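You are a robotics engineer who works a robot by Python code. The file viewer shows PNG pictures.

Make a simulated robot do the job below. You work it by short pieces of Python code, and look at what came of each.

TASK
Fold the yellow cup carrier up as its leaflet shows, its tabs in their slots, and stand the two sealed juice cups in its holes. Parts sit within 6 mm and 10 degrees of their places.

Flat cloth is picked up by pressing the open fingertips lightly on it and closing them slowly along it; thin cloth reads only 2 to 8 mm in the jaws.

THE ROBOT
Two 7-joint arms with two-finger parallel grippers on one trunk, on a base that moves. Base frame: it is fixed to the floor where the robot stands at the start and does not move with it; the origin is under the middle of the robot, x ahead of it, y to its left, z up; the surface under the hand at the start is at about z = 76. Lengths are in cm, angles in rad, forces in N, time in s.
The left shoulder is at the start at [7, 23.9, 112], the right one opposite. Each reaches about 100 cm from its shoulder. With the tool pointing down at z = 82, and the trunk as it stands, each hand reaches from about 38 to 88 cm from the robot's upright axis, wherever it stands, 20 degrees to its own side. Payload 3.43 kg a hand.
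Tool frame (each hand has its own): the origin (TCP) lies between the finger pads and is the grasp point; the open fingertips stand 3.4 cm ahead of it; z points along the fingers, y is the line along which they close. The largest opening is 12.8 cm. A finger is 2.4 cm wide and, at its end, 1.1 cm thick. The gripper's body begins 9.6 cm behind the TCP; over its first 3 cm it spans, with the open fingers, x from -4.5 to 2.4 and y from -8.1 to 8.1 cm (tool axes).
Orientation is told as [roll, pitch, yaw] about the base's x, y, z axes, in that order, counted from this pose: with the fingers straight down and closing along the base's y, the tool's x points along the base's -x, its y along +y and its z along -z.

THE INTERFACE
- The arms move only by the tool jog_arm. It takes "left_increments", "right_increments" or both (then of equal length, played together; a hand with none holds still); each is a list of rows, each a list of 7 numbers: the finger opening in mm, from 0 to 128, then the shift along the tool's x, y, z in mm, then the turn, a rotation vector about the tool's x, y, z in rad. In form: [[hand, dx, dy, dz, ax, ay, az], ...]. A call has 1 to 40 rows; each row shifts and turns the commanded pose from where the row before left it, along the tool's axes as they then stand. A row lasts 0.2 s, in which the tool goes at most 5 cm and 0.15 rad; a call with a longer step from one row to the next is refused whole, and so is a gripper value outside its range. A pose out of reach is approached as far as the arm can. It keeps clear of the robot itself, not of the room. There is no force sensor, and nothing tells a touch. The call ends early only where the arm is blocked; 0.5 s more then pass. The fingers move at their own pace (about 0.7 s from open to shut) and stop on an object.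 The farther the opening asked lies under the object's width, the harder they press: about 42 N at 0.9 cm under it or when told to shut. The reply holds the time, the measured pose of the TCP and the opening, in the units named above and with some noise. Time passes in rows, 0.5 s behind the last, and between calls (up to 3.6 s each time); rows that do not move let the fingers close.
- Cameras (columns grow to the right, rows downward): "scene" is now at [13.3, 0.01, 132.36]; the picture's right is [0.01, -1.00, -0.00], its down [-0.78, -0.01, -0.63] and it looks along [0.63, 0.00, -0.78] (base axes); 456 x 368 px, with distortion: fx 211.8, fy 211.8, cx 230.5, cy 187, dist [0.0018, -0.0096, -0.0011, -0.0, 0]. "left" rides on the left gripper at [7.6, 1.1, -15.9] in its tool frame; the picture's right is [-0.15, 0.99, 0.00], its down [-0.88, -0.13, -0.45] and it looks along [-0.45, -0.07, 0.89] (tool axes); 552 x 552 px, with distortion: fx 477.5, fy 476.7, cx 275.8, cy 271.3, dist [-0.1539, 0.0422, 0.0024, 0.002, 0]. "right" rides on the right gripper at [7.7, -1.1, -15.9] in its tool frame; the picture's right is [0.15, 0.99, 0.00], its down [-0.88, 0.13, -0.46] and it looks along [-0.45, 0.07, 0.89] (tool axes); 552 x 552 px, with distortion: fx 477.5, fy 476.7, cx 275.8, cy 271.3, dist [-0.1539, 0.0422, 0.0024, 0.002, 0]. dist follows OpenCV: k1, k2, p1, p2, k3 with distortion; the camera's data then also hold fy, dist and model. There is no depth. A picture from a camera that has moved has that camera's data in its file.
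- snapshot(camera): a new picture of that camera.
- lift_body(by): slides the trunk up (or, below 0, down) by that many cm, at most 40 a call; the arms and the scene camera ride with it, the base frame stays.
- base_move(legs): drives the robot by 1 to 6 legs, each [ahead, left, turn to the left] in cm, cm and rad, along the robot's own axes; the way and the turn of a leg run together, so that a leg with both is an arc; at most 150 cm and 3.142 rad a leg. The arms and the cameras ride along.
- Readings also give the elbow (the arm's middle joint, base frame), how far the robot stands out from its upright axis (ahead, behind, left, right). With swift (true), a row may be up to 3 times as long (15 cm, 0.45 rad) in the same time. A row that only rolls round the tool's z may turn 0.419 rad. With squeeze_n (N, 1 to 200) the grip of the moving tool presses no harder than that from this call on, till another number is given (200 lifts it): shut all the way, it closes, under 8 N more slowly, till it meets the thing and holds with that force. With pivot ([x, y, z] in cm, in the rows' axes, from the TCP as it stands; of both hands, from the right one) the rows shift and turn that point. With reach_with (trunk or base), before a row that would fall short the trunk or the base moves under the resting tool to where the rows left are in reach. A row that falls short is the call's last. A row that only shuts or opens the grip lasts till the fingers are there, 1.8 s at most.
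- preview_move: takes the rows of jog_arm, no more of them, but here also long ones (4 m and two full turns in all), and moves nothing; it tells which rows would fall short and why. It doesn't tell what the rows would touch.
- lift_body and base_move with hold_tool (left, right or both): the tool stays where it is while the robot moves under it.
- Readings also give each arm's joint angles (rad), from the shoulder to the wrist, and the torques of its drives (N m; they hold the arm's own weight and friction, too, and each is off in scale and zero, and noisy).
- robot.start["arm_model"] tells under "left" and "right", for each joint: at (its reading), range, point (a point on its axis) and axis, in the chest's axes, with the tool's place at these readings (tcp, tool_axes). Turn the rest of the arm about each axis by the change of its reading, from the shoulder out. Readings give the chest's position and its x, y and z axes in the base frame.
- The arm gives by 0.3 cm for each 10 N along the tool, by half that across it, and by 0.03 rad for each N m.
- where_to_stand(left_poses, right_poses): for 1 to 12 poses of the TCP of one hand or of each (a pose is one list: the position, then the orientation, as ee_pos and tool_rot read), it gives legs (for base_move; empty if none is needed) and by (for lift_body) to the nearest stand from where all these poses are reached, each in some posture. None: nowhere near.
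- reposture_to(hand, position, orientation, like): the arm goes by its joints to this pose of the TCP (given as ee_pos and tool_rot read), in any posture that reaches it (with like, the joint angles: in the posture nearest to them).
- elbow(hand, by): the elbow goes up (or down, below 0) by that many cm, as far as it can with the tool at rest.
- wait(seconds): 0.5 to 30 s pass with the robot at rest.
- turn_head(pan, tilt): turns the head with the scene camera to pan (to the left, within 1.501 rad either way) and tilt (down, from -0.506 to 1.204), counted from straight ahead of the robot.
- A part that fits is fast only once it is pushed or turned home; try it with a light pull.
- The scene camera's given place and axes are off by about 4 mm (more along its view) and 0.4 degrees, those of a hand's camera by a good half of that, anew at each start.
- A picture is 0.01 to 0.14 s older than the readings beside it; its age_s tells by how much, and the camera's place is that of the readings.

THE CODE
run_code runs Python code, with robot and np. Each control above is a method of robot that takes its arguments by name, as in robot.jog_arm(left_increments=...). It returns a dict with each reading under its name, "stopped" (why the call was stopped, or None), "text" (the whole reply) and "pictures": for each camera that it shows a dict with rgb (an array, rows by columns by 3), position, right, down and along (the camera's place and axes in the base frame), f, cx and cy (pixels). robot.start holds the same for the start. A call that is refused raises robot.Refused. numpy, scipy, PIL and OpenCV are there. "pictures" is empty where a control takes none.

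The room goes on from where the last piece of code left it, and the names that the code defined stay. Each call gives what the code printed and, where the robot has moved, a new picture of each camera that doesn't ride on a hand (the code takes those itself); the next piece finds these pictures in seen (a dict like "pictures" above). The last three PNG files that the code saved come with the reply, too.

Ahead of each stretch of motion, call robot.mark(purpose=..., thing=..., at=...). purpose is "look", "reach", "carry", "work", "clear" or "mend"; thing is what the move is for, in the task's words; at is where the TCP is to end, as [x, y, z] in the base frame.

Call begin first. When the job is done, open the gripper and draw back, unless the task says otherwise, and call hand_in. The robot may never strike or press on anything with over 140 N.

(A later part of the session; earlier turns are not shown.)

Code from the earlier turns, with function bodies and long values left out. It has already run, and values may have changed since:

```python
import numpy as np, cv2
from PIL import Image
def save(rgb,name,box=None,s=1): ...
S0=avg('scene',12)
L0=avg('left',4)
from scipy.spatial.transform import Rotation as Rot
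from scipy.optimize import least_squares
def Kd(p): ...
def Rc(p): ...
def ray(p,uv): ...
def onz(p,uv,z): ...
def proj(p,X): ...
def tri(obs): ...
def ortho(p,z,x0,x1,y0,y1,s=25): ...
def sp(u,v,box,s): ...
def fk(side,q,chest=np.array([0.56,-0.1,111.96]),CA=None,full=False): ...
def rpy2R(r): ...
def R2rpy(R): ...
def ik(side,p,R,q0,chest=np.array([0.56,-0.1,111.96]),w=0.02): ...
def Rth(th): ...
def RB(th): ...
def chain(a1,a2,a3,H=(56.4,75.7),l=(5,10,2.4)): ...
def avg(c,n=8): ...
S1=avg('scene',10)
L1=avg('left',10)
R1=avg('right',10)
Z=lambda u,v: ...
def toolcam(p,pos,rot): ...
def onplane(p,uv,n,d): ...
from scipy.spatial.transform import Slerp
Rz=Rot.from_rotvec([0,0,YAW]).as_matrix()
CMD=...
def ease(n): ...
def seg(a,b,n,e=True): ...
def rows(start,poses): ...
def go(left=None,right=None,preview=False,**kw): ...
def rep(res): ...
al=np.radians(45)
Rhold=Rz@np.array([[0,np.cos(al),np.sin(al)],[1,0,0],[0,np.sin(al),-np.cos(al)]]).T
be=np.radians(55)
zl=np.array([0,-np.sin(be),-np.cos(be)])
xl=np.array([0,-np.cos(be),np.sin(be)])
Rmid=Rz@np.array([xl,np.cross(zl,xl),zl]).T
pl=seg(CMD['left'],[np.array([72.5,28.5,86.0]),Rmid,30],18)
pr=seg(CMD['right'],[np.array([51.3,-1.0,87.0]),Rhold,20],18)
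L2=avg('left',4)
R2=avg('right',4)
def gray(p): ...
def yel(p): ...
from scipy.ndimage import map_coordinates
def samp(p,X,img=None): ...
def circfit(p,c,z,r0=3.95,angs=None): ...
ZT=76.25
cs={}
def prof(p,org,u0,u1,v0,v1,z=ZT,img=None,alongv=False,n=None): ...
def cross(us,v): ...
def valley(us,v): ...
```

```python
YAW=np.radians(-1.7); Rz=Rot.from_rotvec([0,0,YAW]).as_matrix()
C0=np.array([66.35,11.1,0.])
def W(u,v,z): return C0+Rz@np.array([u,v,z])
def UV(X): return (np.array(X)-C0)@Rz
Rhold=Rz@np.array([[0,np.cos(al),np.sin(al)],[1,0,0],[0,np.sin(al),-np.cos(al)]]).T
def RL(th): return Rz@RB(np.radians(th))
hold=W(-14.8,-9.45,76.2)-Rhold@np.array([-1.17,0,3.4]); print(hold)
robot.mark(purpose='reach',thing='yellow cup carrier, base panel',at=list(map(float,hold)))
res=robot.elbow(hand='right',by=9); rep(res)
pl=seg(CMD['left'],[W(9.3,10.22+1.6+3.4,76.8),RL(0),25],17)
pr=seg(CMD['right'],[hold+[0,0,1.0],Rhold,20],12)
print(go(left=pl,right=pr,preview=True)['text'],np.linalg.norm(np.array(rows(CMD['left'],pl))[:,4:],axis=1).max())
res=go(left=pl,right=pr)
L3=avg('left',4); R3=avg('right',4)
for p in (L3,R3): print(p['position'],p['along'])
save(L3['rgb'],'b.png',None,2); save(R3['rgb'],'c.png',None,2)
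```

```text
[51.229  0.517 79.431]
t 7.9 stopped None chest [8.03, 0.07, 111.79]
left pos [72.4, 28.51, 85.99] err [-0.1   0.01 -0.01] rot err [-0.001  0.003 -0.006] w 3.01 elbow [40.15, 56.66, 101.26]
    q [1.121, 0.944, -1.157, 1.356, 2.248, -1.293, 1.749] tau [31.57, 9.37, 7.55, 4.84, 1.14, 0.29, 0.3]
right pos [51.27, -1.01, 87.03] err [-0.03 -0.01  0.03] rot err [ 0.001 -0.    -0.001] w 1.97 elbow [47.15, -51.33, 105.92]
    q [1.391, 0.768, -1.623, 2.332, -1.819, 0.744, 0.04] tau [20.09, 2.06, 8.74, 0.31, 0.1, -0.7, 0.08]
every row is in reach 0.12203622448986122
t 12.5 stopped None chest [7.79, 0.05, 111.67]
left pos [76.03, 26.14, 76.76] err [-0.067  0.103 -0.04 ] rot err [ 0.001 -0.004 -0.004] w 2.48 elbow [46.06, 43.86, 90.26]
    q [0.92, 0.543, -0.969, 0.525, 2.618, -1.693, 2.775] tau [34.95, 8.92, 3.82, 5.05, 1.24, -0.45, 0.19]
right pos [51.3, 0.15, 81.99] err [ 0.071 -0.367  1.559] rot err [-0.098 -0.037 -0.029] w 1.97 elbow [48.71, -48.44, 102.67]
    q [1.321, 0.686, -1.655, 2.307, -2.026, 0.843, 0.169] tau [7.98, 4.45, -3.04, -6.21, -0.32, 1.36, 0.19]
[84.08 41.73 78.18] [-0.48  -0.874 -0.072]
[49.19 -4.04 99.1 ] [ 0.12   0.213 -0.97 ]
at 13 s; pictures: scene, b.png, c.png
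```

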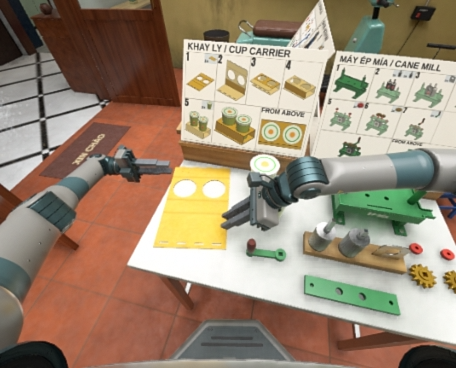

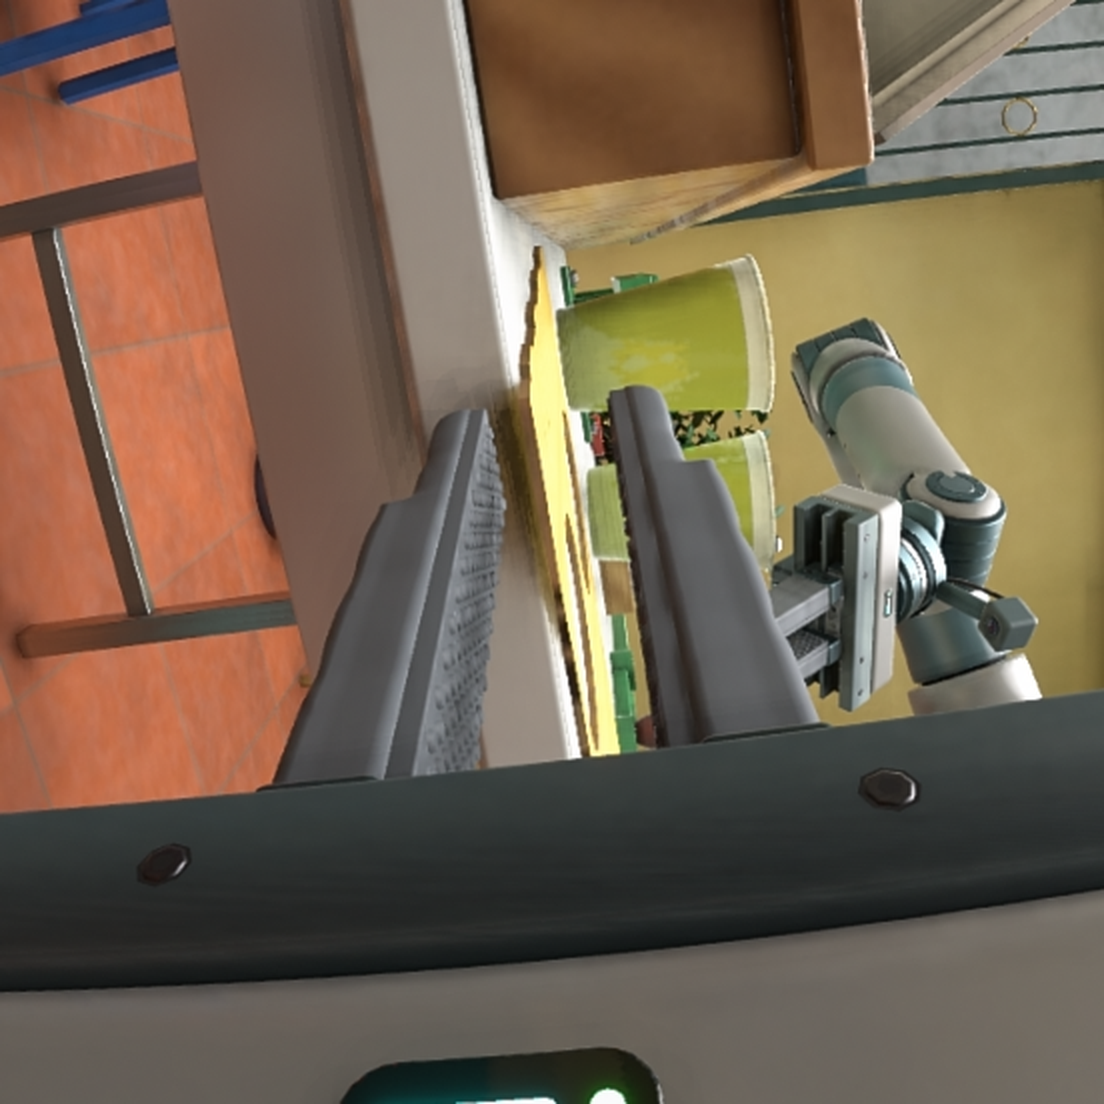

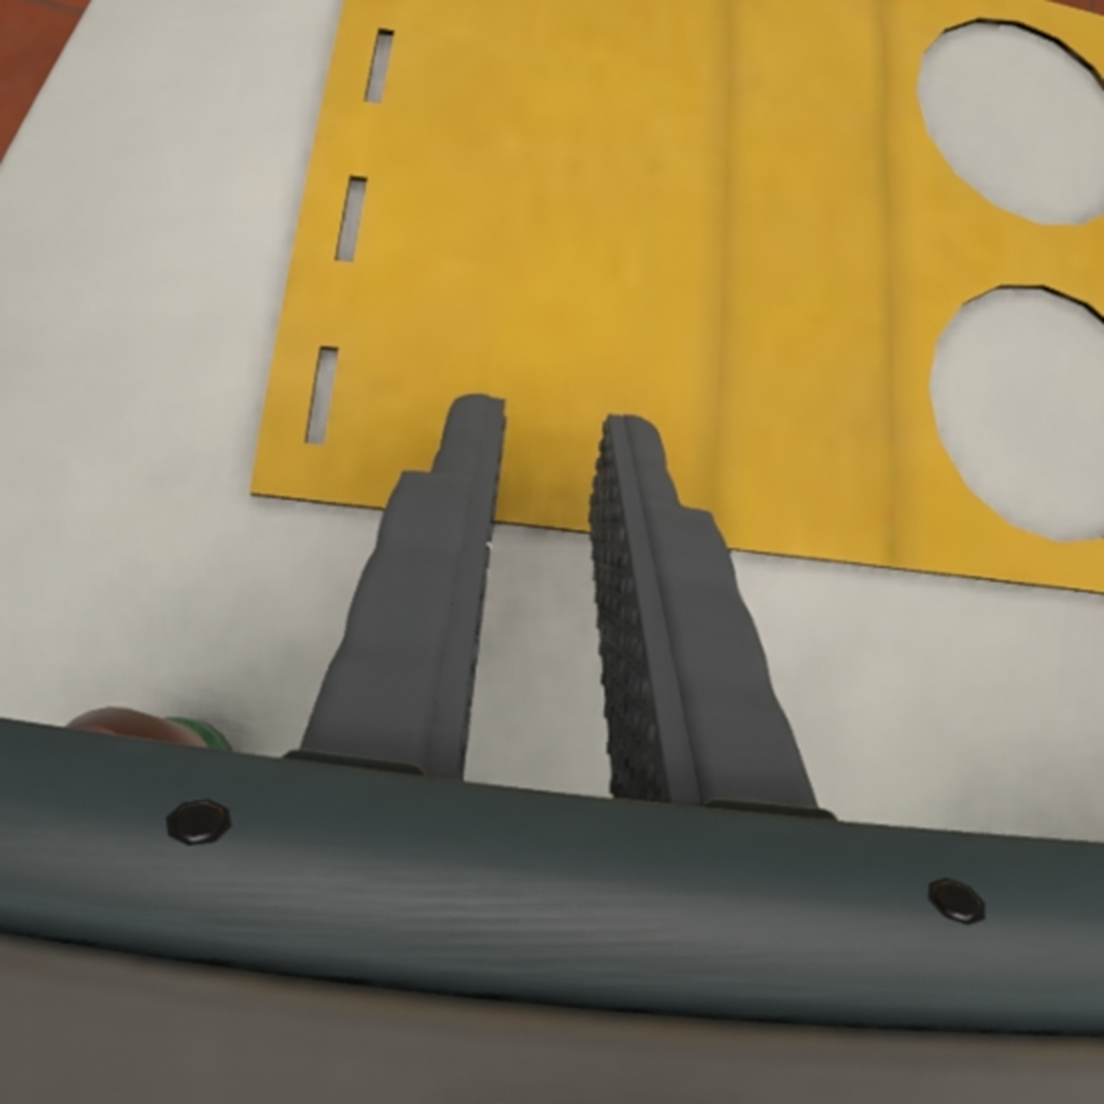

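```python
def jac(side,res):
    q=res[side+'_joint angles']; ch=np.array(res['chest position']); CA=np.array(res['chest axes']).T
    p,R=fk(side,q,ch,CA); J=np.zeros((6,7))
    for i in range(7):
        q2=np.array(q,float); q2[i]+=1e-4; p2,R2_=fk(side,q2,ch,CA)
        J[:3,i]=(p2-p)/1e-4/100; J[3:,i]=Rot.from_matrix(R2_@R.T).as_rotvec()/1e-4
    return J,p
J,p=jac('right',res)
dt=np.array(res['right_joint torques'])-np.array([20.09,2.06,8.74,0.31,0.1,-0.7,0.08])
w=np.linalg.lstsq(J.T,-dt,rcond=None)[0]; print('wrench',w,'res',J.T@w+dt)
F,M=w[:3],w[3:]; r0=np.cross(F,M)/(F@F)*100; print('line pt',p+r0,'dir',F/np.linalg.norm(F))
print(fk('right',res['right_joint angles'],np.array(res['chest position']),full=True)[2])
print('cup1',tri([(S0,sp(532,552,(130,10),4)),(R1,Z(864,737))]))
S3=avg('scene',8)
save(S3['rgb'],'a.png',(200,130,400,290),6)
save(L3['rgb'],'b.png',(270,110,552,380),4)
```

```text
wrench [-4.478 -0.044 38.006 -3.644  0.41   0.054] res [ 0.111 -0.007 -0.135  0.    -0.021 -0.095  0.062]
line pt [49.925 -9.328 82.009] dir [-0.117 -0.001  0.993]
[array([ 14.29 , -16.24 , 111.705]), array([ 14.29 , -23.85 , 111.702]), array([ 23.932, -31.994, 109.242]), array([ 48.341, -48.464, 102.732]), array([ 50.748, -37.571, 101.242]), array([ 49.249, -14.756, 100.145]), array([ 49.629, -11.267,  95.91 ])]
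cup1 (array([ 67.467, -10.053,  86.621]), [array([-0.3, -0.8]), array([-1.3, -3.6])])
at 13 s; pictures: a.png, b.png
```

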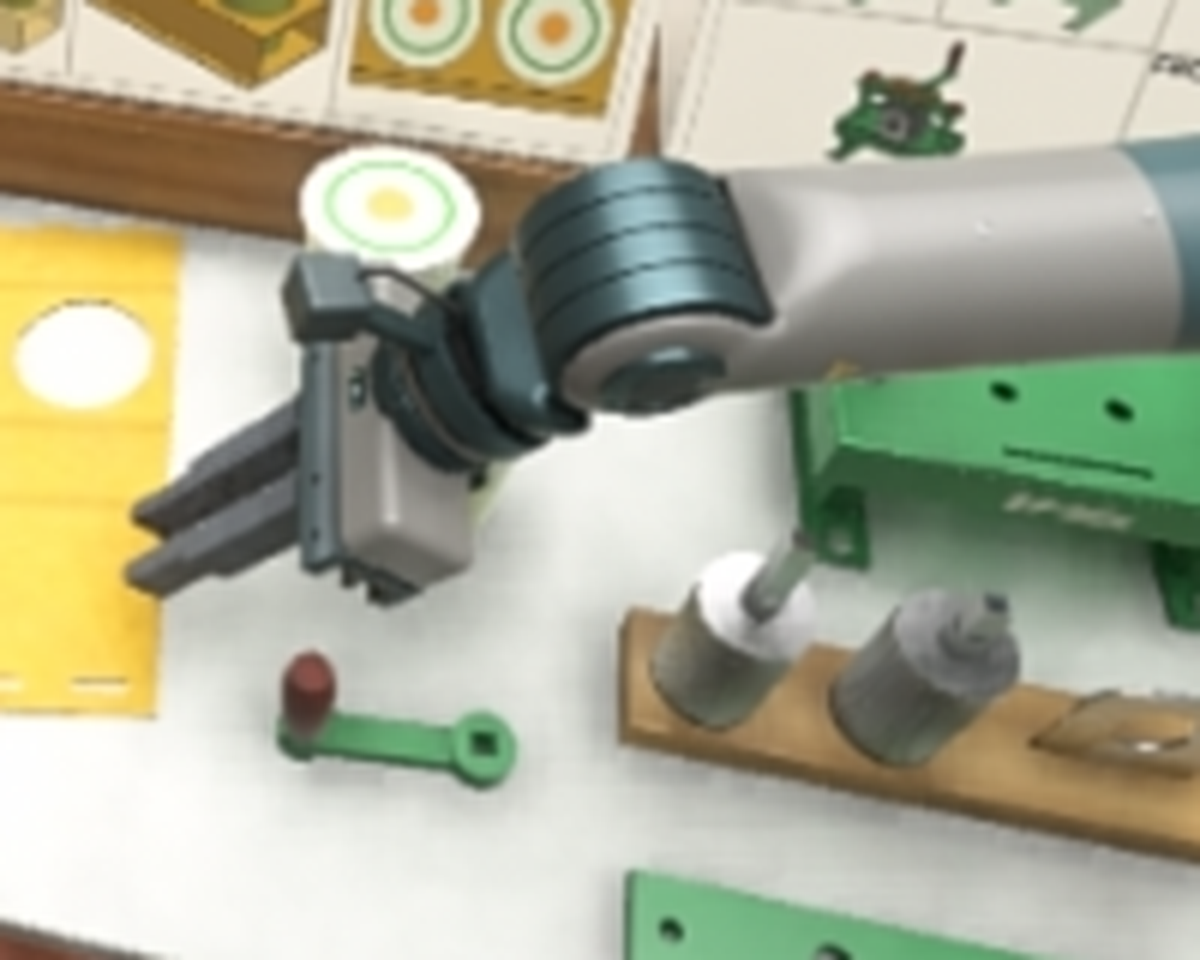

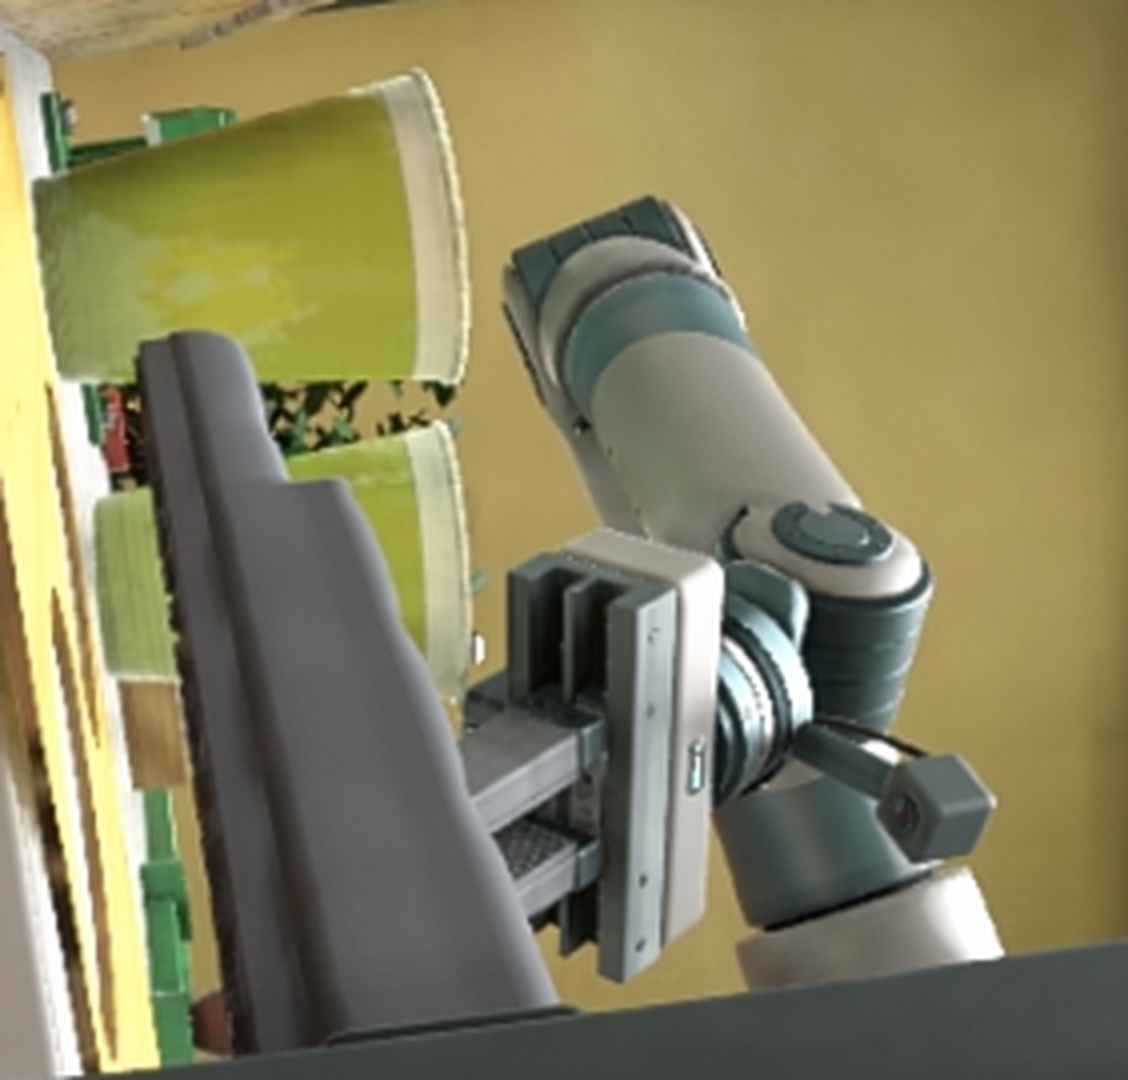

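```python
def overlay(p,polys,box,s,name):
    im=np.array(Image.fromarray(np.asarray(p['rgb']).astype(np.uint8)).crop(box).resize(((box[2]-box[0])*s,(box[3]-box[1])*s),Image.LANCZOS))
    for P_,col in polys:
        uv=(proj(p,P_)-box[:2]+.5)*s-.5
        cv2.polylines(im,[np.round(uv).astype(np.int32)],False,col,1,cv2.LINE_AA)
    Image.fromarray(im).save(name)
def circ(c,r_,n=48):
    a=np.linspace(0,2*np.pi,n); return np.c_[c[0]+r_*np.cos(a),c[1]+r_*np.sin(a),np.full(n,c[2])]
Rm=rpy2R(res['right_tool_rot']); pm=np.array(res['right_ee_pos'])
def T(P_): return np.array(P_)@Rm.T+pm
bx=[T([[-4.5,-8.1,z],[2.4,-8.1,z],[2.4,8.1,z],[-4.5,8.1,z],[-4.5,-8.1,z]]) for z in (-9.6,-12.6)]
polys=[(circ((56.7,-20.74,86.7),4.45),(255,0,0)),(circ((56.7,-20.74,76),2.8),(255,0,0)),(circ((67.47,-10.05,86.7),4.45),(255,0,0)),(circ((67.47,-10.05,76),2.8),(255,0,0))]+[(b_,(0,0,255)) for b_ in bx]
polys+=[(circ((43.8,-5,82.5),.8),(255,0,255)),(circ((45.85,-23.3,89.5),.5),(255,0,255))]
overlay(L3,polys,(300,170,500,380),5,'a.png'); overlay(S3,polys,(215,145,345,265),8,'b.png')
X=tri([(S3,np.array([279.7,209.7])),(L3,np.array([390,285.]))]); print(X,(X[0]-pm)@Rm)
```

```text
(array([ 49.768, -12.119,  88.157]), [array([ 0.6, -1.6]), array([-1.5,  2.8])]) [ -5.587  -0.579 -12.624]
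at 13 s; pictures: a.png, b.png
```

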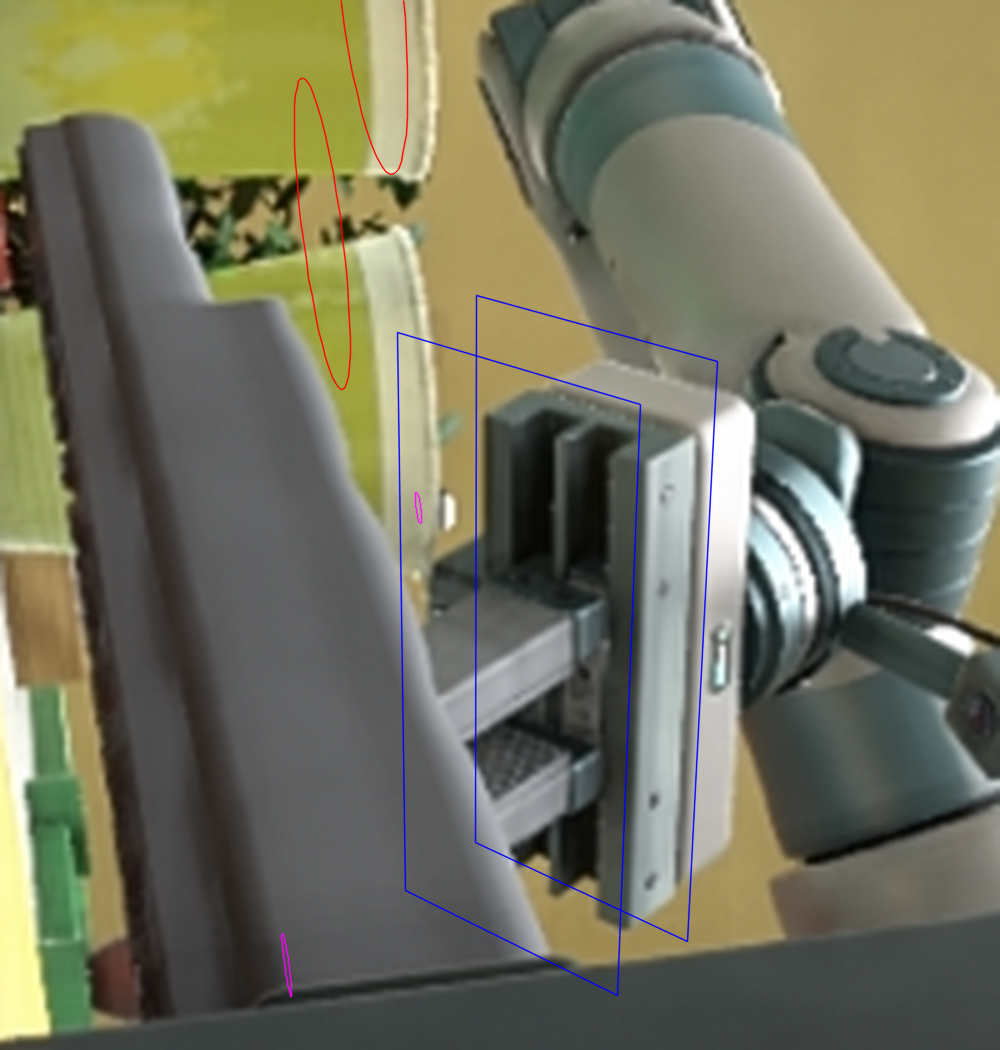

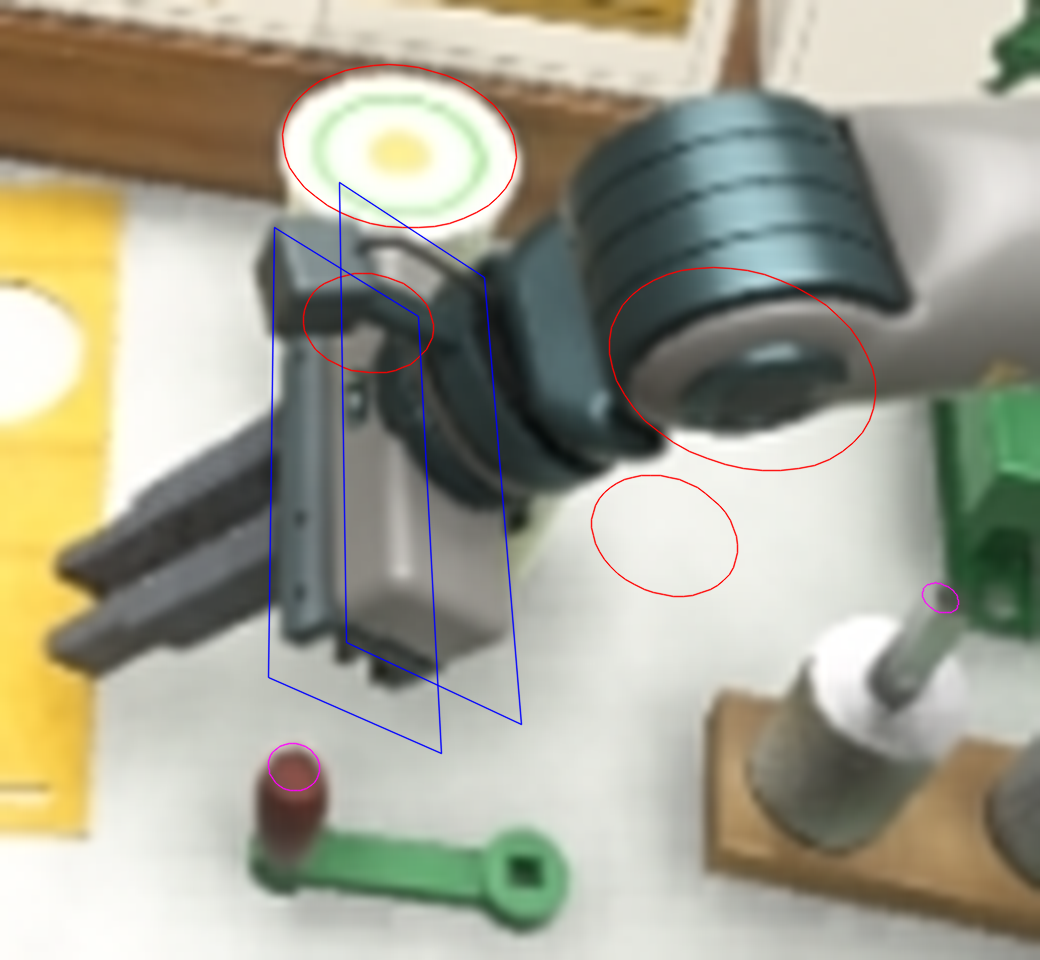

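```python
robot.mark(purpose='mend',thing='juice cup (lift the hand off its lid)',at=[51.2,0.5,87.0])
res=go(right=seg(CMD['right'],[hold+[0,0,7.5],Rhold,20],6))
L4=avg('left',4); R4=avg('right',4); S4=avg('scene',8)
save(S4['rgb'],'a.png',(200,130,400,290),6)
save(L4['rgb'],'b.png',(270,110,552,380),4); save(R4['rgb'],'c.png',None,2)
```

```text
t 14.3 stopped None chest [8.15, -0.02, 111.89]
left pos [76.18, 26.15, 76.66] err [ 0.083  0.113 -0.14 ] rot err [ 0.005 -0.002 -0.003] w 2.48 elbow [46.15, 43.84, 90.28]
    q [0.918, 0.543, -0.969, 0.524, 2.618, -1.695, 2.77] tau [35.49, 9.01, 3.53, 4.61, 1.31, -0.47, 0.21]
right pos [51.17, 0.54, 86.87] err [-0.059  0.023 -0.061] rot err [-0.     0.001 -0.   ] w 1.97 elbow [48.19, -50.16, 105.78]
    q [1.393, 0.724, -1.63, 2.323, -1.857, 0.75, 0.093] tau [20.8, 1.38, 8.6, -0.04, -0.06, -0.64, 0.07]
at 14 s; pictures: scene, a.png, b.png, c.png
```

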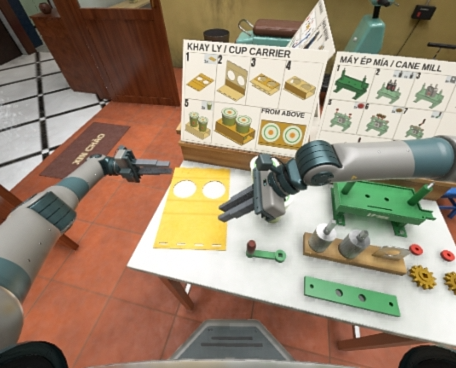

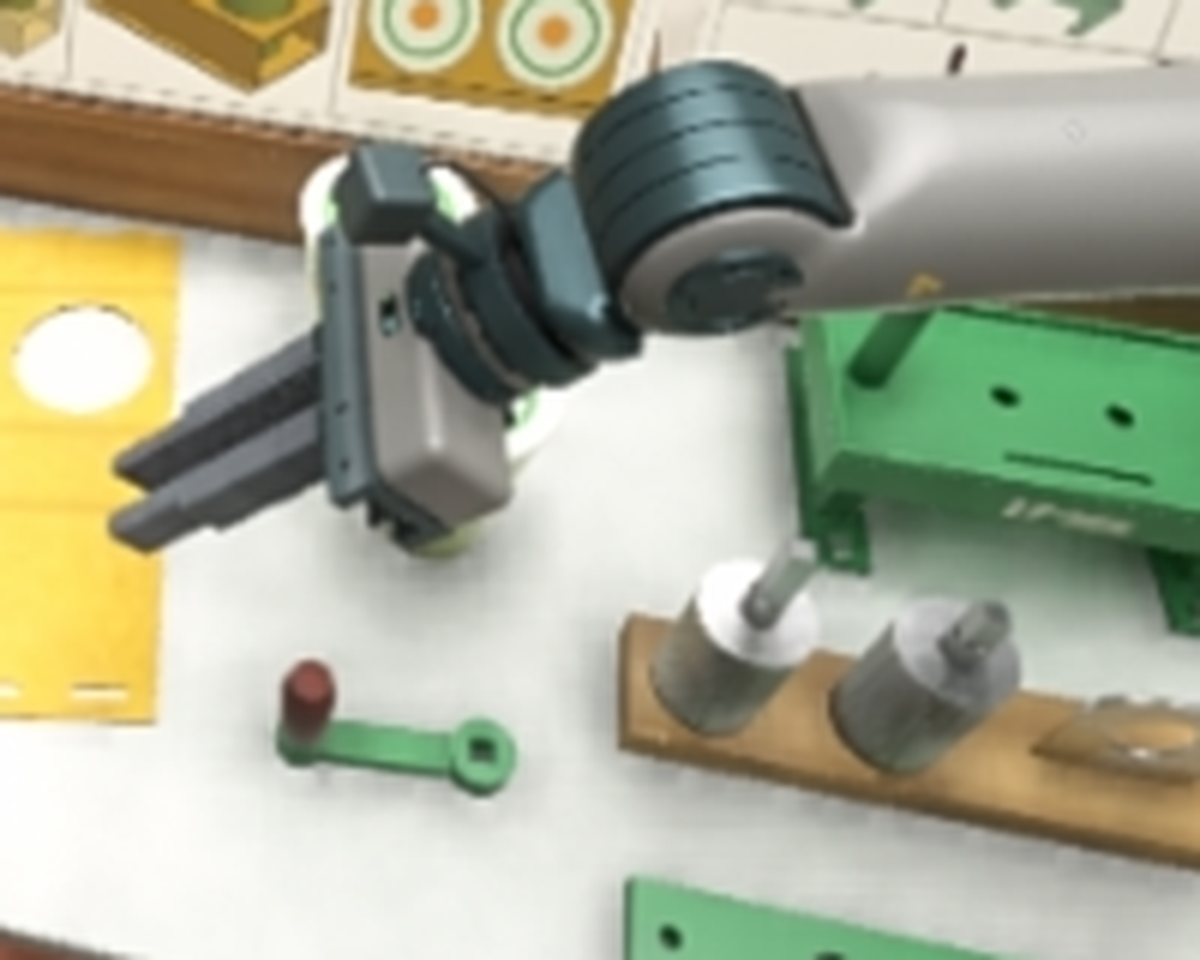

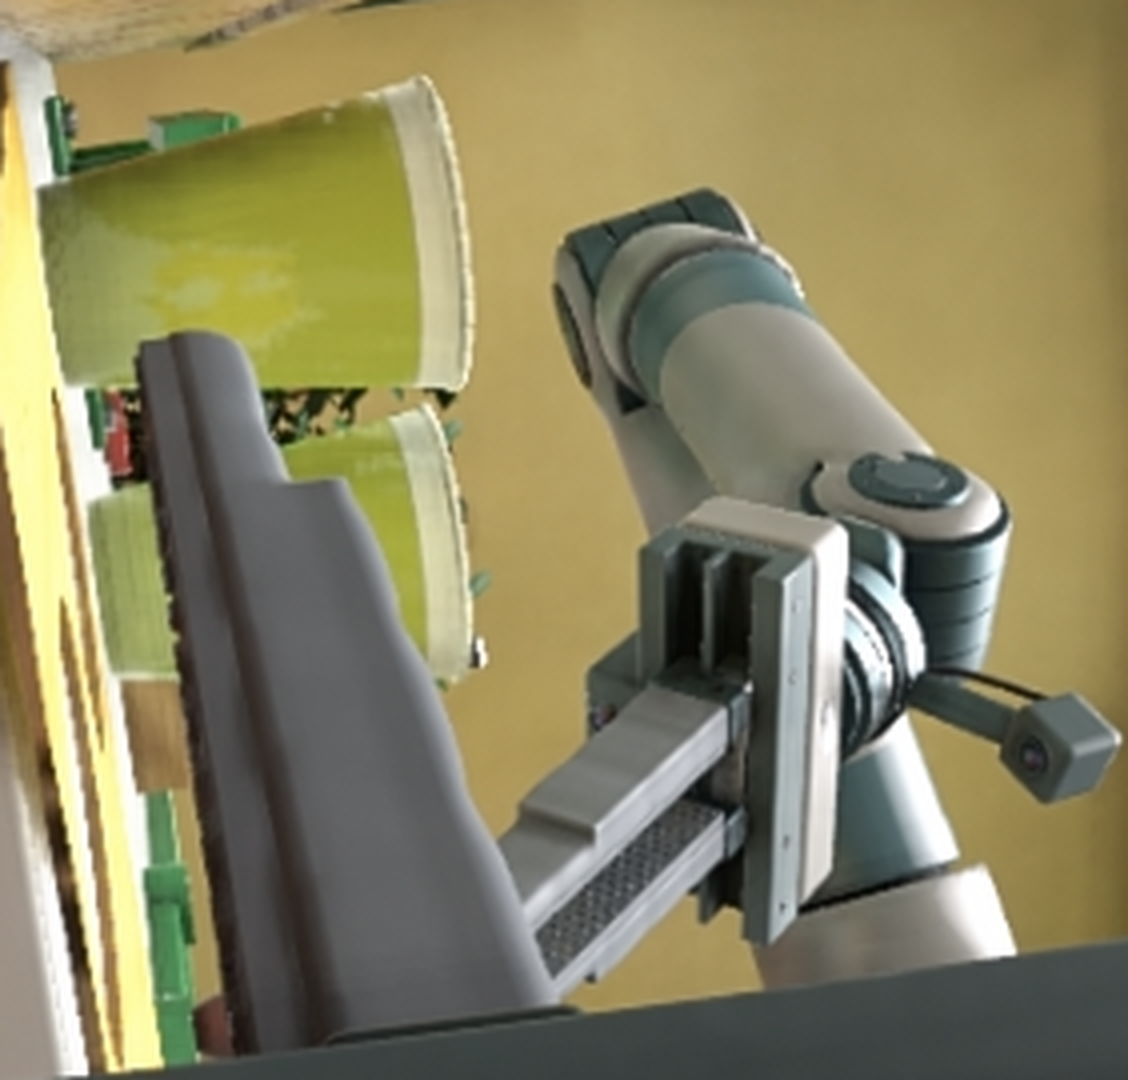

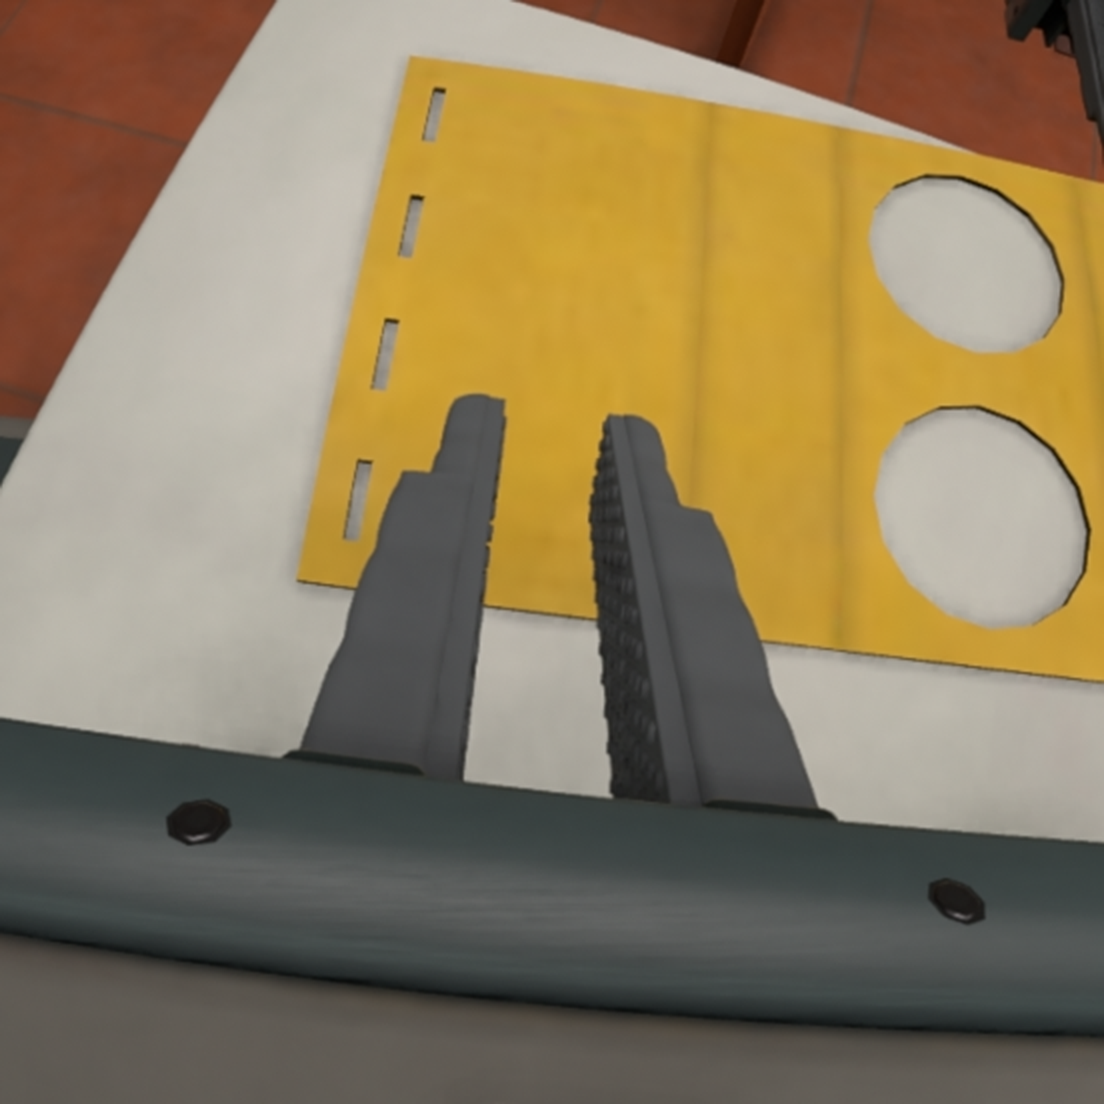

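```python
a=onz(S4,[sp(440,556,(200,130),6)],76.0)[0]; d=a[:2]-S4['position'][:2]; c2=a[:2]+2.8*d/np.linalg.norm(d); print('cup2 by base',c2)
print('lid pts',onz(S4,[sp(560,400,(200,130),6),sp(520,460,(200,130),6)],86.7), 'ring',onz(S4,[sp(535,405,(200,130),6)],86.7))
print('L4 dir',proj(L4,[[c2[0],c2[1],86.7],[67.47,-10.05,86.7]]),sp(462,540,(270,110),4),sp(460,232,(270,110),4))
Rv=np.array([[0,1,0],[1,0,0],[0,0,-1.]]).T
def spline(ws,n,e=True):
    from scipy.interpolate import PchipInterpolator
    from scipy.spatial.transform import RotationSpline
    P_=np.array([w[0] for w in ws],float); Rs=Rot.from_matrix(np.array([w[1] for w in ws])); Ws=np.array([w[2] for w in ws],float)
    d=np.linalg.norm(np.diff(P_,axis=0),axis=1)+12*(Rs[:-1].inv()*Rs[1:]).magnitude()+1e-3
    s=np.r_[0,np.cumsum(d)]/d.sum(); t=np.clip(ease(n) if e else np.arange(1,n+1)/n,0,1); s[-1]=1
    pp=PchipInterpolator(s,P_)(t); ww=PchipInterpolator(s,Ws)(t); rr=Slerp(s,Rs)(t).as_matrix()
    return [[pp[i],rr[i],float(ww[i])] for i in range(n)]
Rh2=Rot.from_rotvec([-0.35,0,0]).as_matrix()@Rhold
pr=spline([CMD['right'],[np.array([52.6,-3.5,92.3]),Rh2,70],[np.array([c2[0],c2[1],94.0]),Rv,114]],11)
print(go(right=pr,preview=True)['text'])
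robot.mark(purpose='mend',thing='juice cup in the way',at=[float(c2[0]),float(c2[1]),94.0])
res=go(right=pr)
R5=avg('right',4); L5=avg('left',2); S5=avg('scene',4)
save(R5['rgb'],'c.png',None,2)
```

```text
cup2 by base [ 55.65  -13.625]
lid pts [[ 54.902 -16.515  86.7  ]
 [ 51.672 -14.209  86.7  ]] ring [[ 54.62 -15.35  86.7 ]]
L4 dir [[375.287 247.097]
 [375.32  167.63 ]] [385.125 244.625] [384.625 167.625]
every row is in reach
t 17.0 stopped None chest [8.18, 0.03, 111.94]
left pos [76.2, 26.13, 76.62] err [ 0.103  0.093 -0.18 ] rot err [ 0.005 -0.002 -0.003] w 2.48 elbow [46.0, 43.61, 90.27]
    q [0.911, 0.536, -0.925, 0.518, 2.58, -1.702, 2.777] tau [35.56, 10.09, 3.52, 5.65, 1.34, -0.43, 0.24]
right pos [55.65, -13.69, 94.16] err [ 0.    -0.065  0.16 ] rot err [-0.001  0.    -0.002] w 11.41 elbow [49.63, -46.72, 121.58]
    q [1.84, 0.635, -1.724, 2.175, -1.393, 1.456, -0.059] tau [23.01, -1.57, 8.88, -3.16, 0.11, 0.34, 0.22]
at 17 s; pictures: scene, c.png
```

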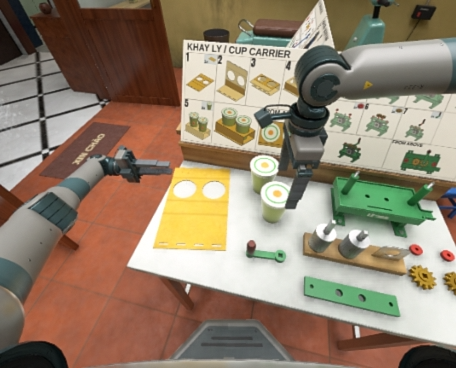

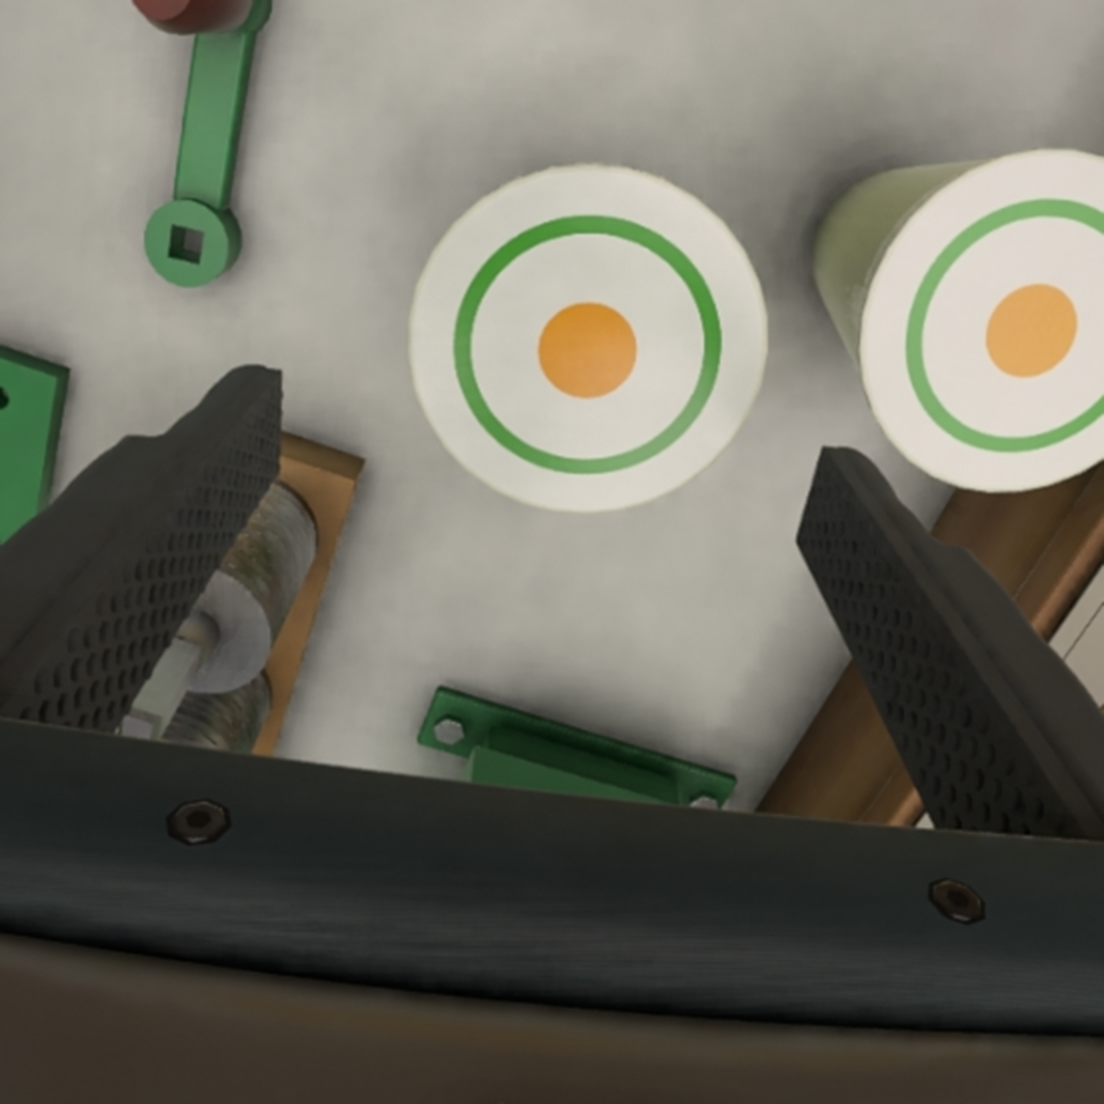

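```python
def dot(p,guess,r_=40):
    a=gray(p); m=((a[...,0]-a[...,2])>60)&(a[...,0]>a[...,1]+20)&(a[...,0]>140)
    n,lab,st,cen=cv2.connectedComponentsWithStats(m.astype(np.uint8))
    i=1+np.argmin(np.linalg.norm(cen[1:]-guess,axis=1)+1000*(st[1:,4]<8)); return cen[i],st[i,4]
d2,_=dot(R5,Z(588,350)); d1,_=dot(R5,Z(1032,330)); print(d2,d1)
print('cup1',tri([(R5,d1),(R1,dot(R1,Z(864,737))[0])]))
for z in (86.7,87.0,87.3):
    print(z,onz(R5,[d2,d1],z), 'diam',np.linalg.norm(np.diff(onz(R5,[Z(409,338),Z(768,332)],z),axis=0)),np.linalg.norm(np.diff(onz(R1,[Z(500,425),Z(780,420)],z),axis=0)))
save(S5['rgb'],'a.png',(230,140,330,240),8)
```

```text
[293.206 174.529] [515.286 164.889]
cup1 (array([ 67.46 , -10.014,  86.943]), [array([1.5, 0.8]), array([ 0.3, -1. ])])
86.7 [[ 56.24  -12.417  86.7  ]
 [ 67.501 -10.03   86.7  ]] diam 9.03969408258719 8.97242163390581
87.0 [[ 56.216 -12.335  87.   ]
 [ 67.334  -9.979  87.   ]] diam 8.924195435876117 8.878893958778233
87.3 [[ 56.193 -12.253  87.3  ]
 [ 67.167  -9.927  87.3  ]] diam 8.808696789165037 8.785366283650651
at 17 s; pictures: a.png
```

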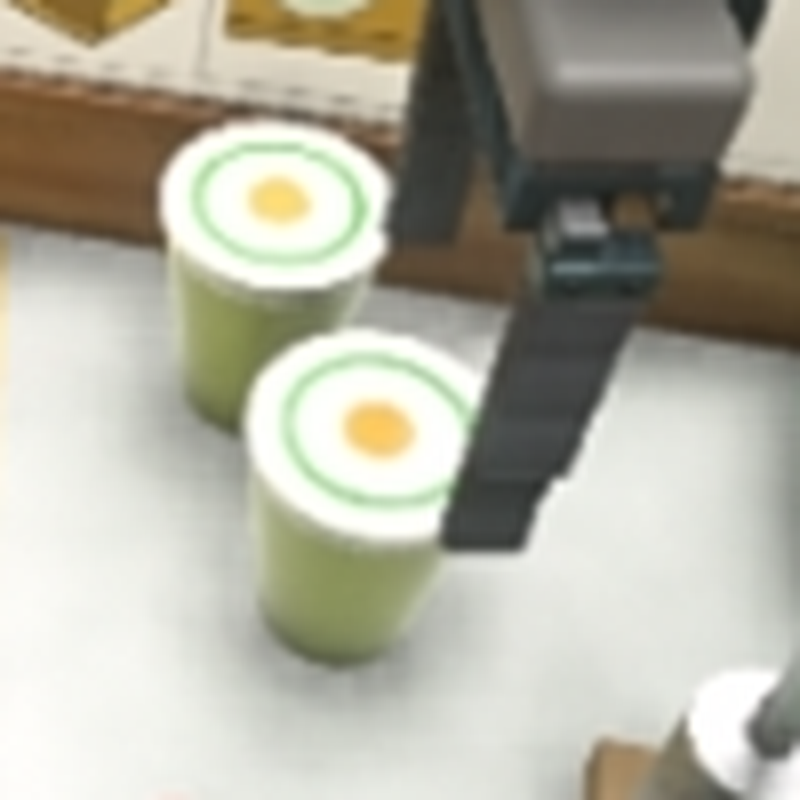

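```python
def yawR(deg,R): return Rot.from_rotvec([0,0,np.radians(deg)]).as_matrix()@R
Rc2=yawR(-20,Rv)
g=np.array([56.22,-12.35,86.4])
pr=spline([CMD['right'],[g+[0,0,4.8],Rc2,107],[g,Rc2,107]],9)
robot.mark(purpose='mend',thing='juice cup in the way',at=list(map(float,g)))
res=go(right=pr)
res=go(right=[[g,Rc2,0]],squeeze_n=16)
R6=avg('right',2); save(R6['rgb'],'c.png',None,2)
```

```text
t 19.3 stopped None chest [8.19, 0.05, 111.87]
left pos [76.2, 26.14, 76.62] err [ 0.103  0.103 -0.18 ] rot err [ 0.005 -0.002 -0.003] w 2.48 elbow [46.01, 43.4, 90.08]
    q [0.909, 0.539, -0.927, 0.527, 2.583, -1.698, 2.78] tau [34.81, 10.34, 3.77, 5.27, 1.31, -0.54, 0.25]
right pos [56.27, -12.29, 86.42] err [0.05 0.06 0.02] rot err [-0.001  0.003  0.004] w 10.73 elbow [51.51, -44.96, 117.47]
    q [1.735, 0.588, -1.824, 2.154, -1.548, 1.361, 0.319] tau [22.8, 0.06, 9.47, -1.78, -0.04, 0.11, 0.1]
t 20.6 stopped None chest [8.19, 0.07, 111.86]
left pos [76.2, 26.16, 76.61] err [ 0.103  0.123 -0.19 ] rot err [ 0.005 -0.002 -0.003] w 2.48 elbow [46.01, 43.4, 90.08]
    q [0.909, 0.539, -0.927, 0.525, 2.583, -1.698, 2.78] tau [35.0, 9.79, 4.38, 5.92, 1.28, -0.31, 0.24]
right pos [56.28, -12.31, 86.38] err [ 0.06  0.04 -0.02] rot err [-0.002  0.005  0.004] w 8.71 elbow [51.73, -45.4, 117.24]
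    q [1.733, 0.588, -1.824, 2.152, -1.546, 1.363, 0.316] tau [23.48, 0.42, 9.06, -1.36, 0.02, 0.4, 0.14]
at 21 s; pictures: scene, c.png
```

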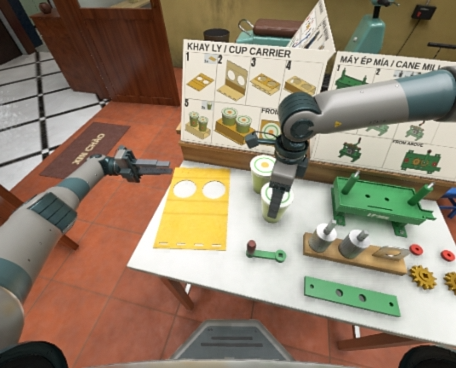

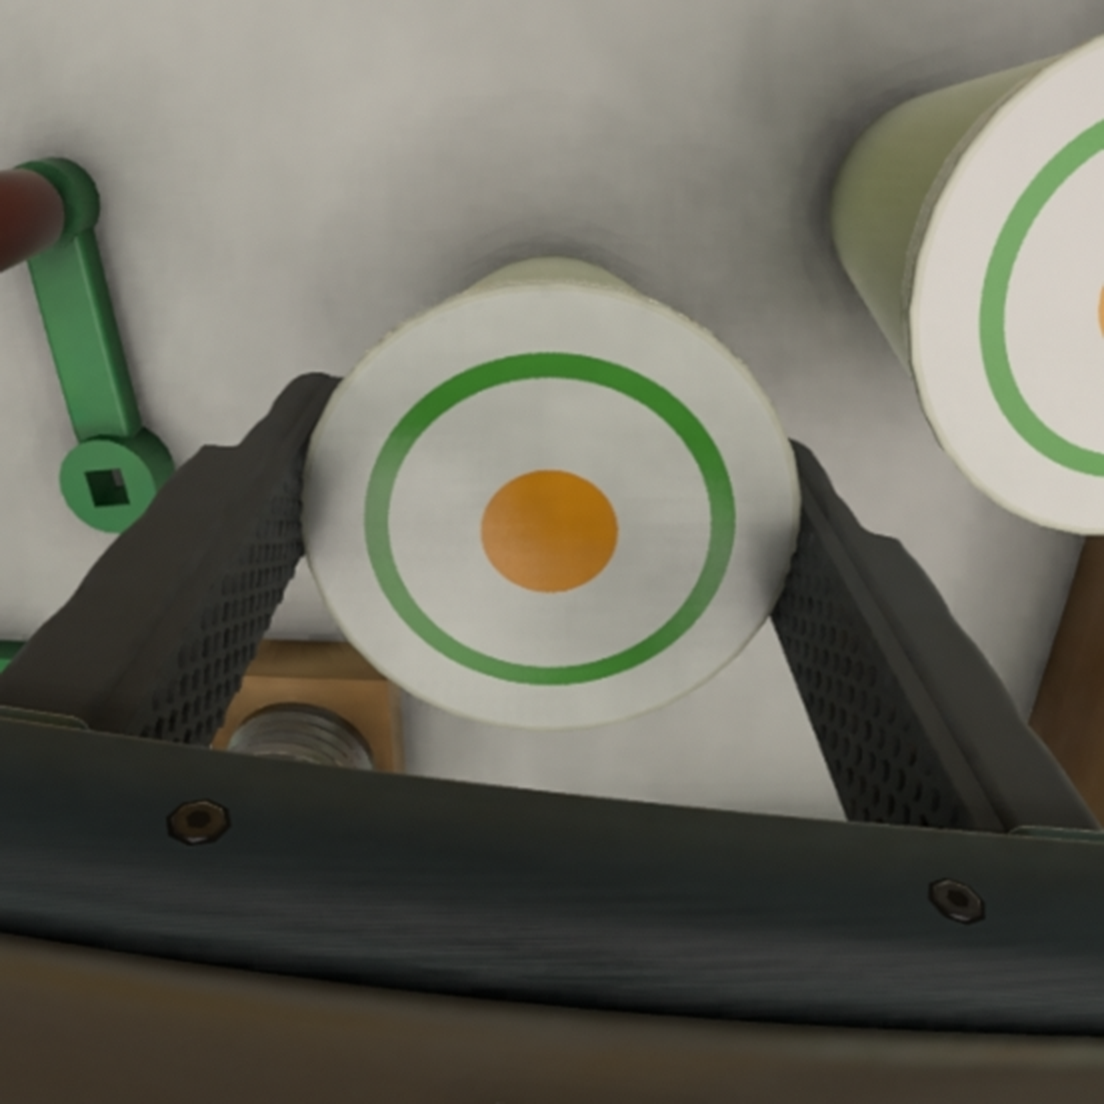

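```python
g2=np.array([57.0,-21.2,86.35])
robot.mark(purpose='mend',thing='juice cup, back to its first place',at=list(map(float,g2)))
pr=spline([CMD['right'],[g+[0,-0.3,1.5],Rc2,0],[g2+[0,0.3,1.5],Rc2,0],[g2,Rc2,0]],11)
res=go(right=pr)
R7=avg('right',2); save(R7['rgb'],'c.png',None,2); print(dot(R6,Z(550,530)),dot(R7,Z(550,530)))
```

```text
t 23.2 stopped None chest [8.14, -0.07, 112.03]
left pos [76.21, 26.1, 76.64] err [ 0.113  0.063 -0.16 ] rot err [ 0.005 -0.002 -0.003] w 2.48 elbow [45.98, 43.56, 90.18]
    q [0.911, 0.536, -0.927, 0.52, 2.581, -1.7, 2.777] tau [34.35, 9.98, 4.31, 6.29, 1.27, -0.41, 0.29]
right pos [56.93, -21.32, 86.41] err [-0.07 -0.12  0.06] rot err [-0.002  0.006  0.005] w 8.7 elbow [46.1, -52.59, 116.7]
    q [1.74, 0.806, -1.841, 2.178, -1.559, 1.386, 0.127] tau [21.77, -1.78, 10.35, -1.68, -0.25, 0.05, 0.18]
(array([274.411, 264.992]), np.int32(3303)) (array([274.136, 265.081]), np.int32(3351))
at 23 s; pictures: scene, c.png
```

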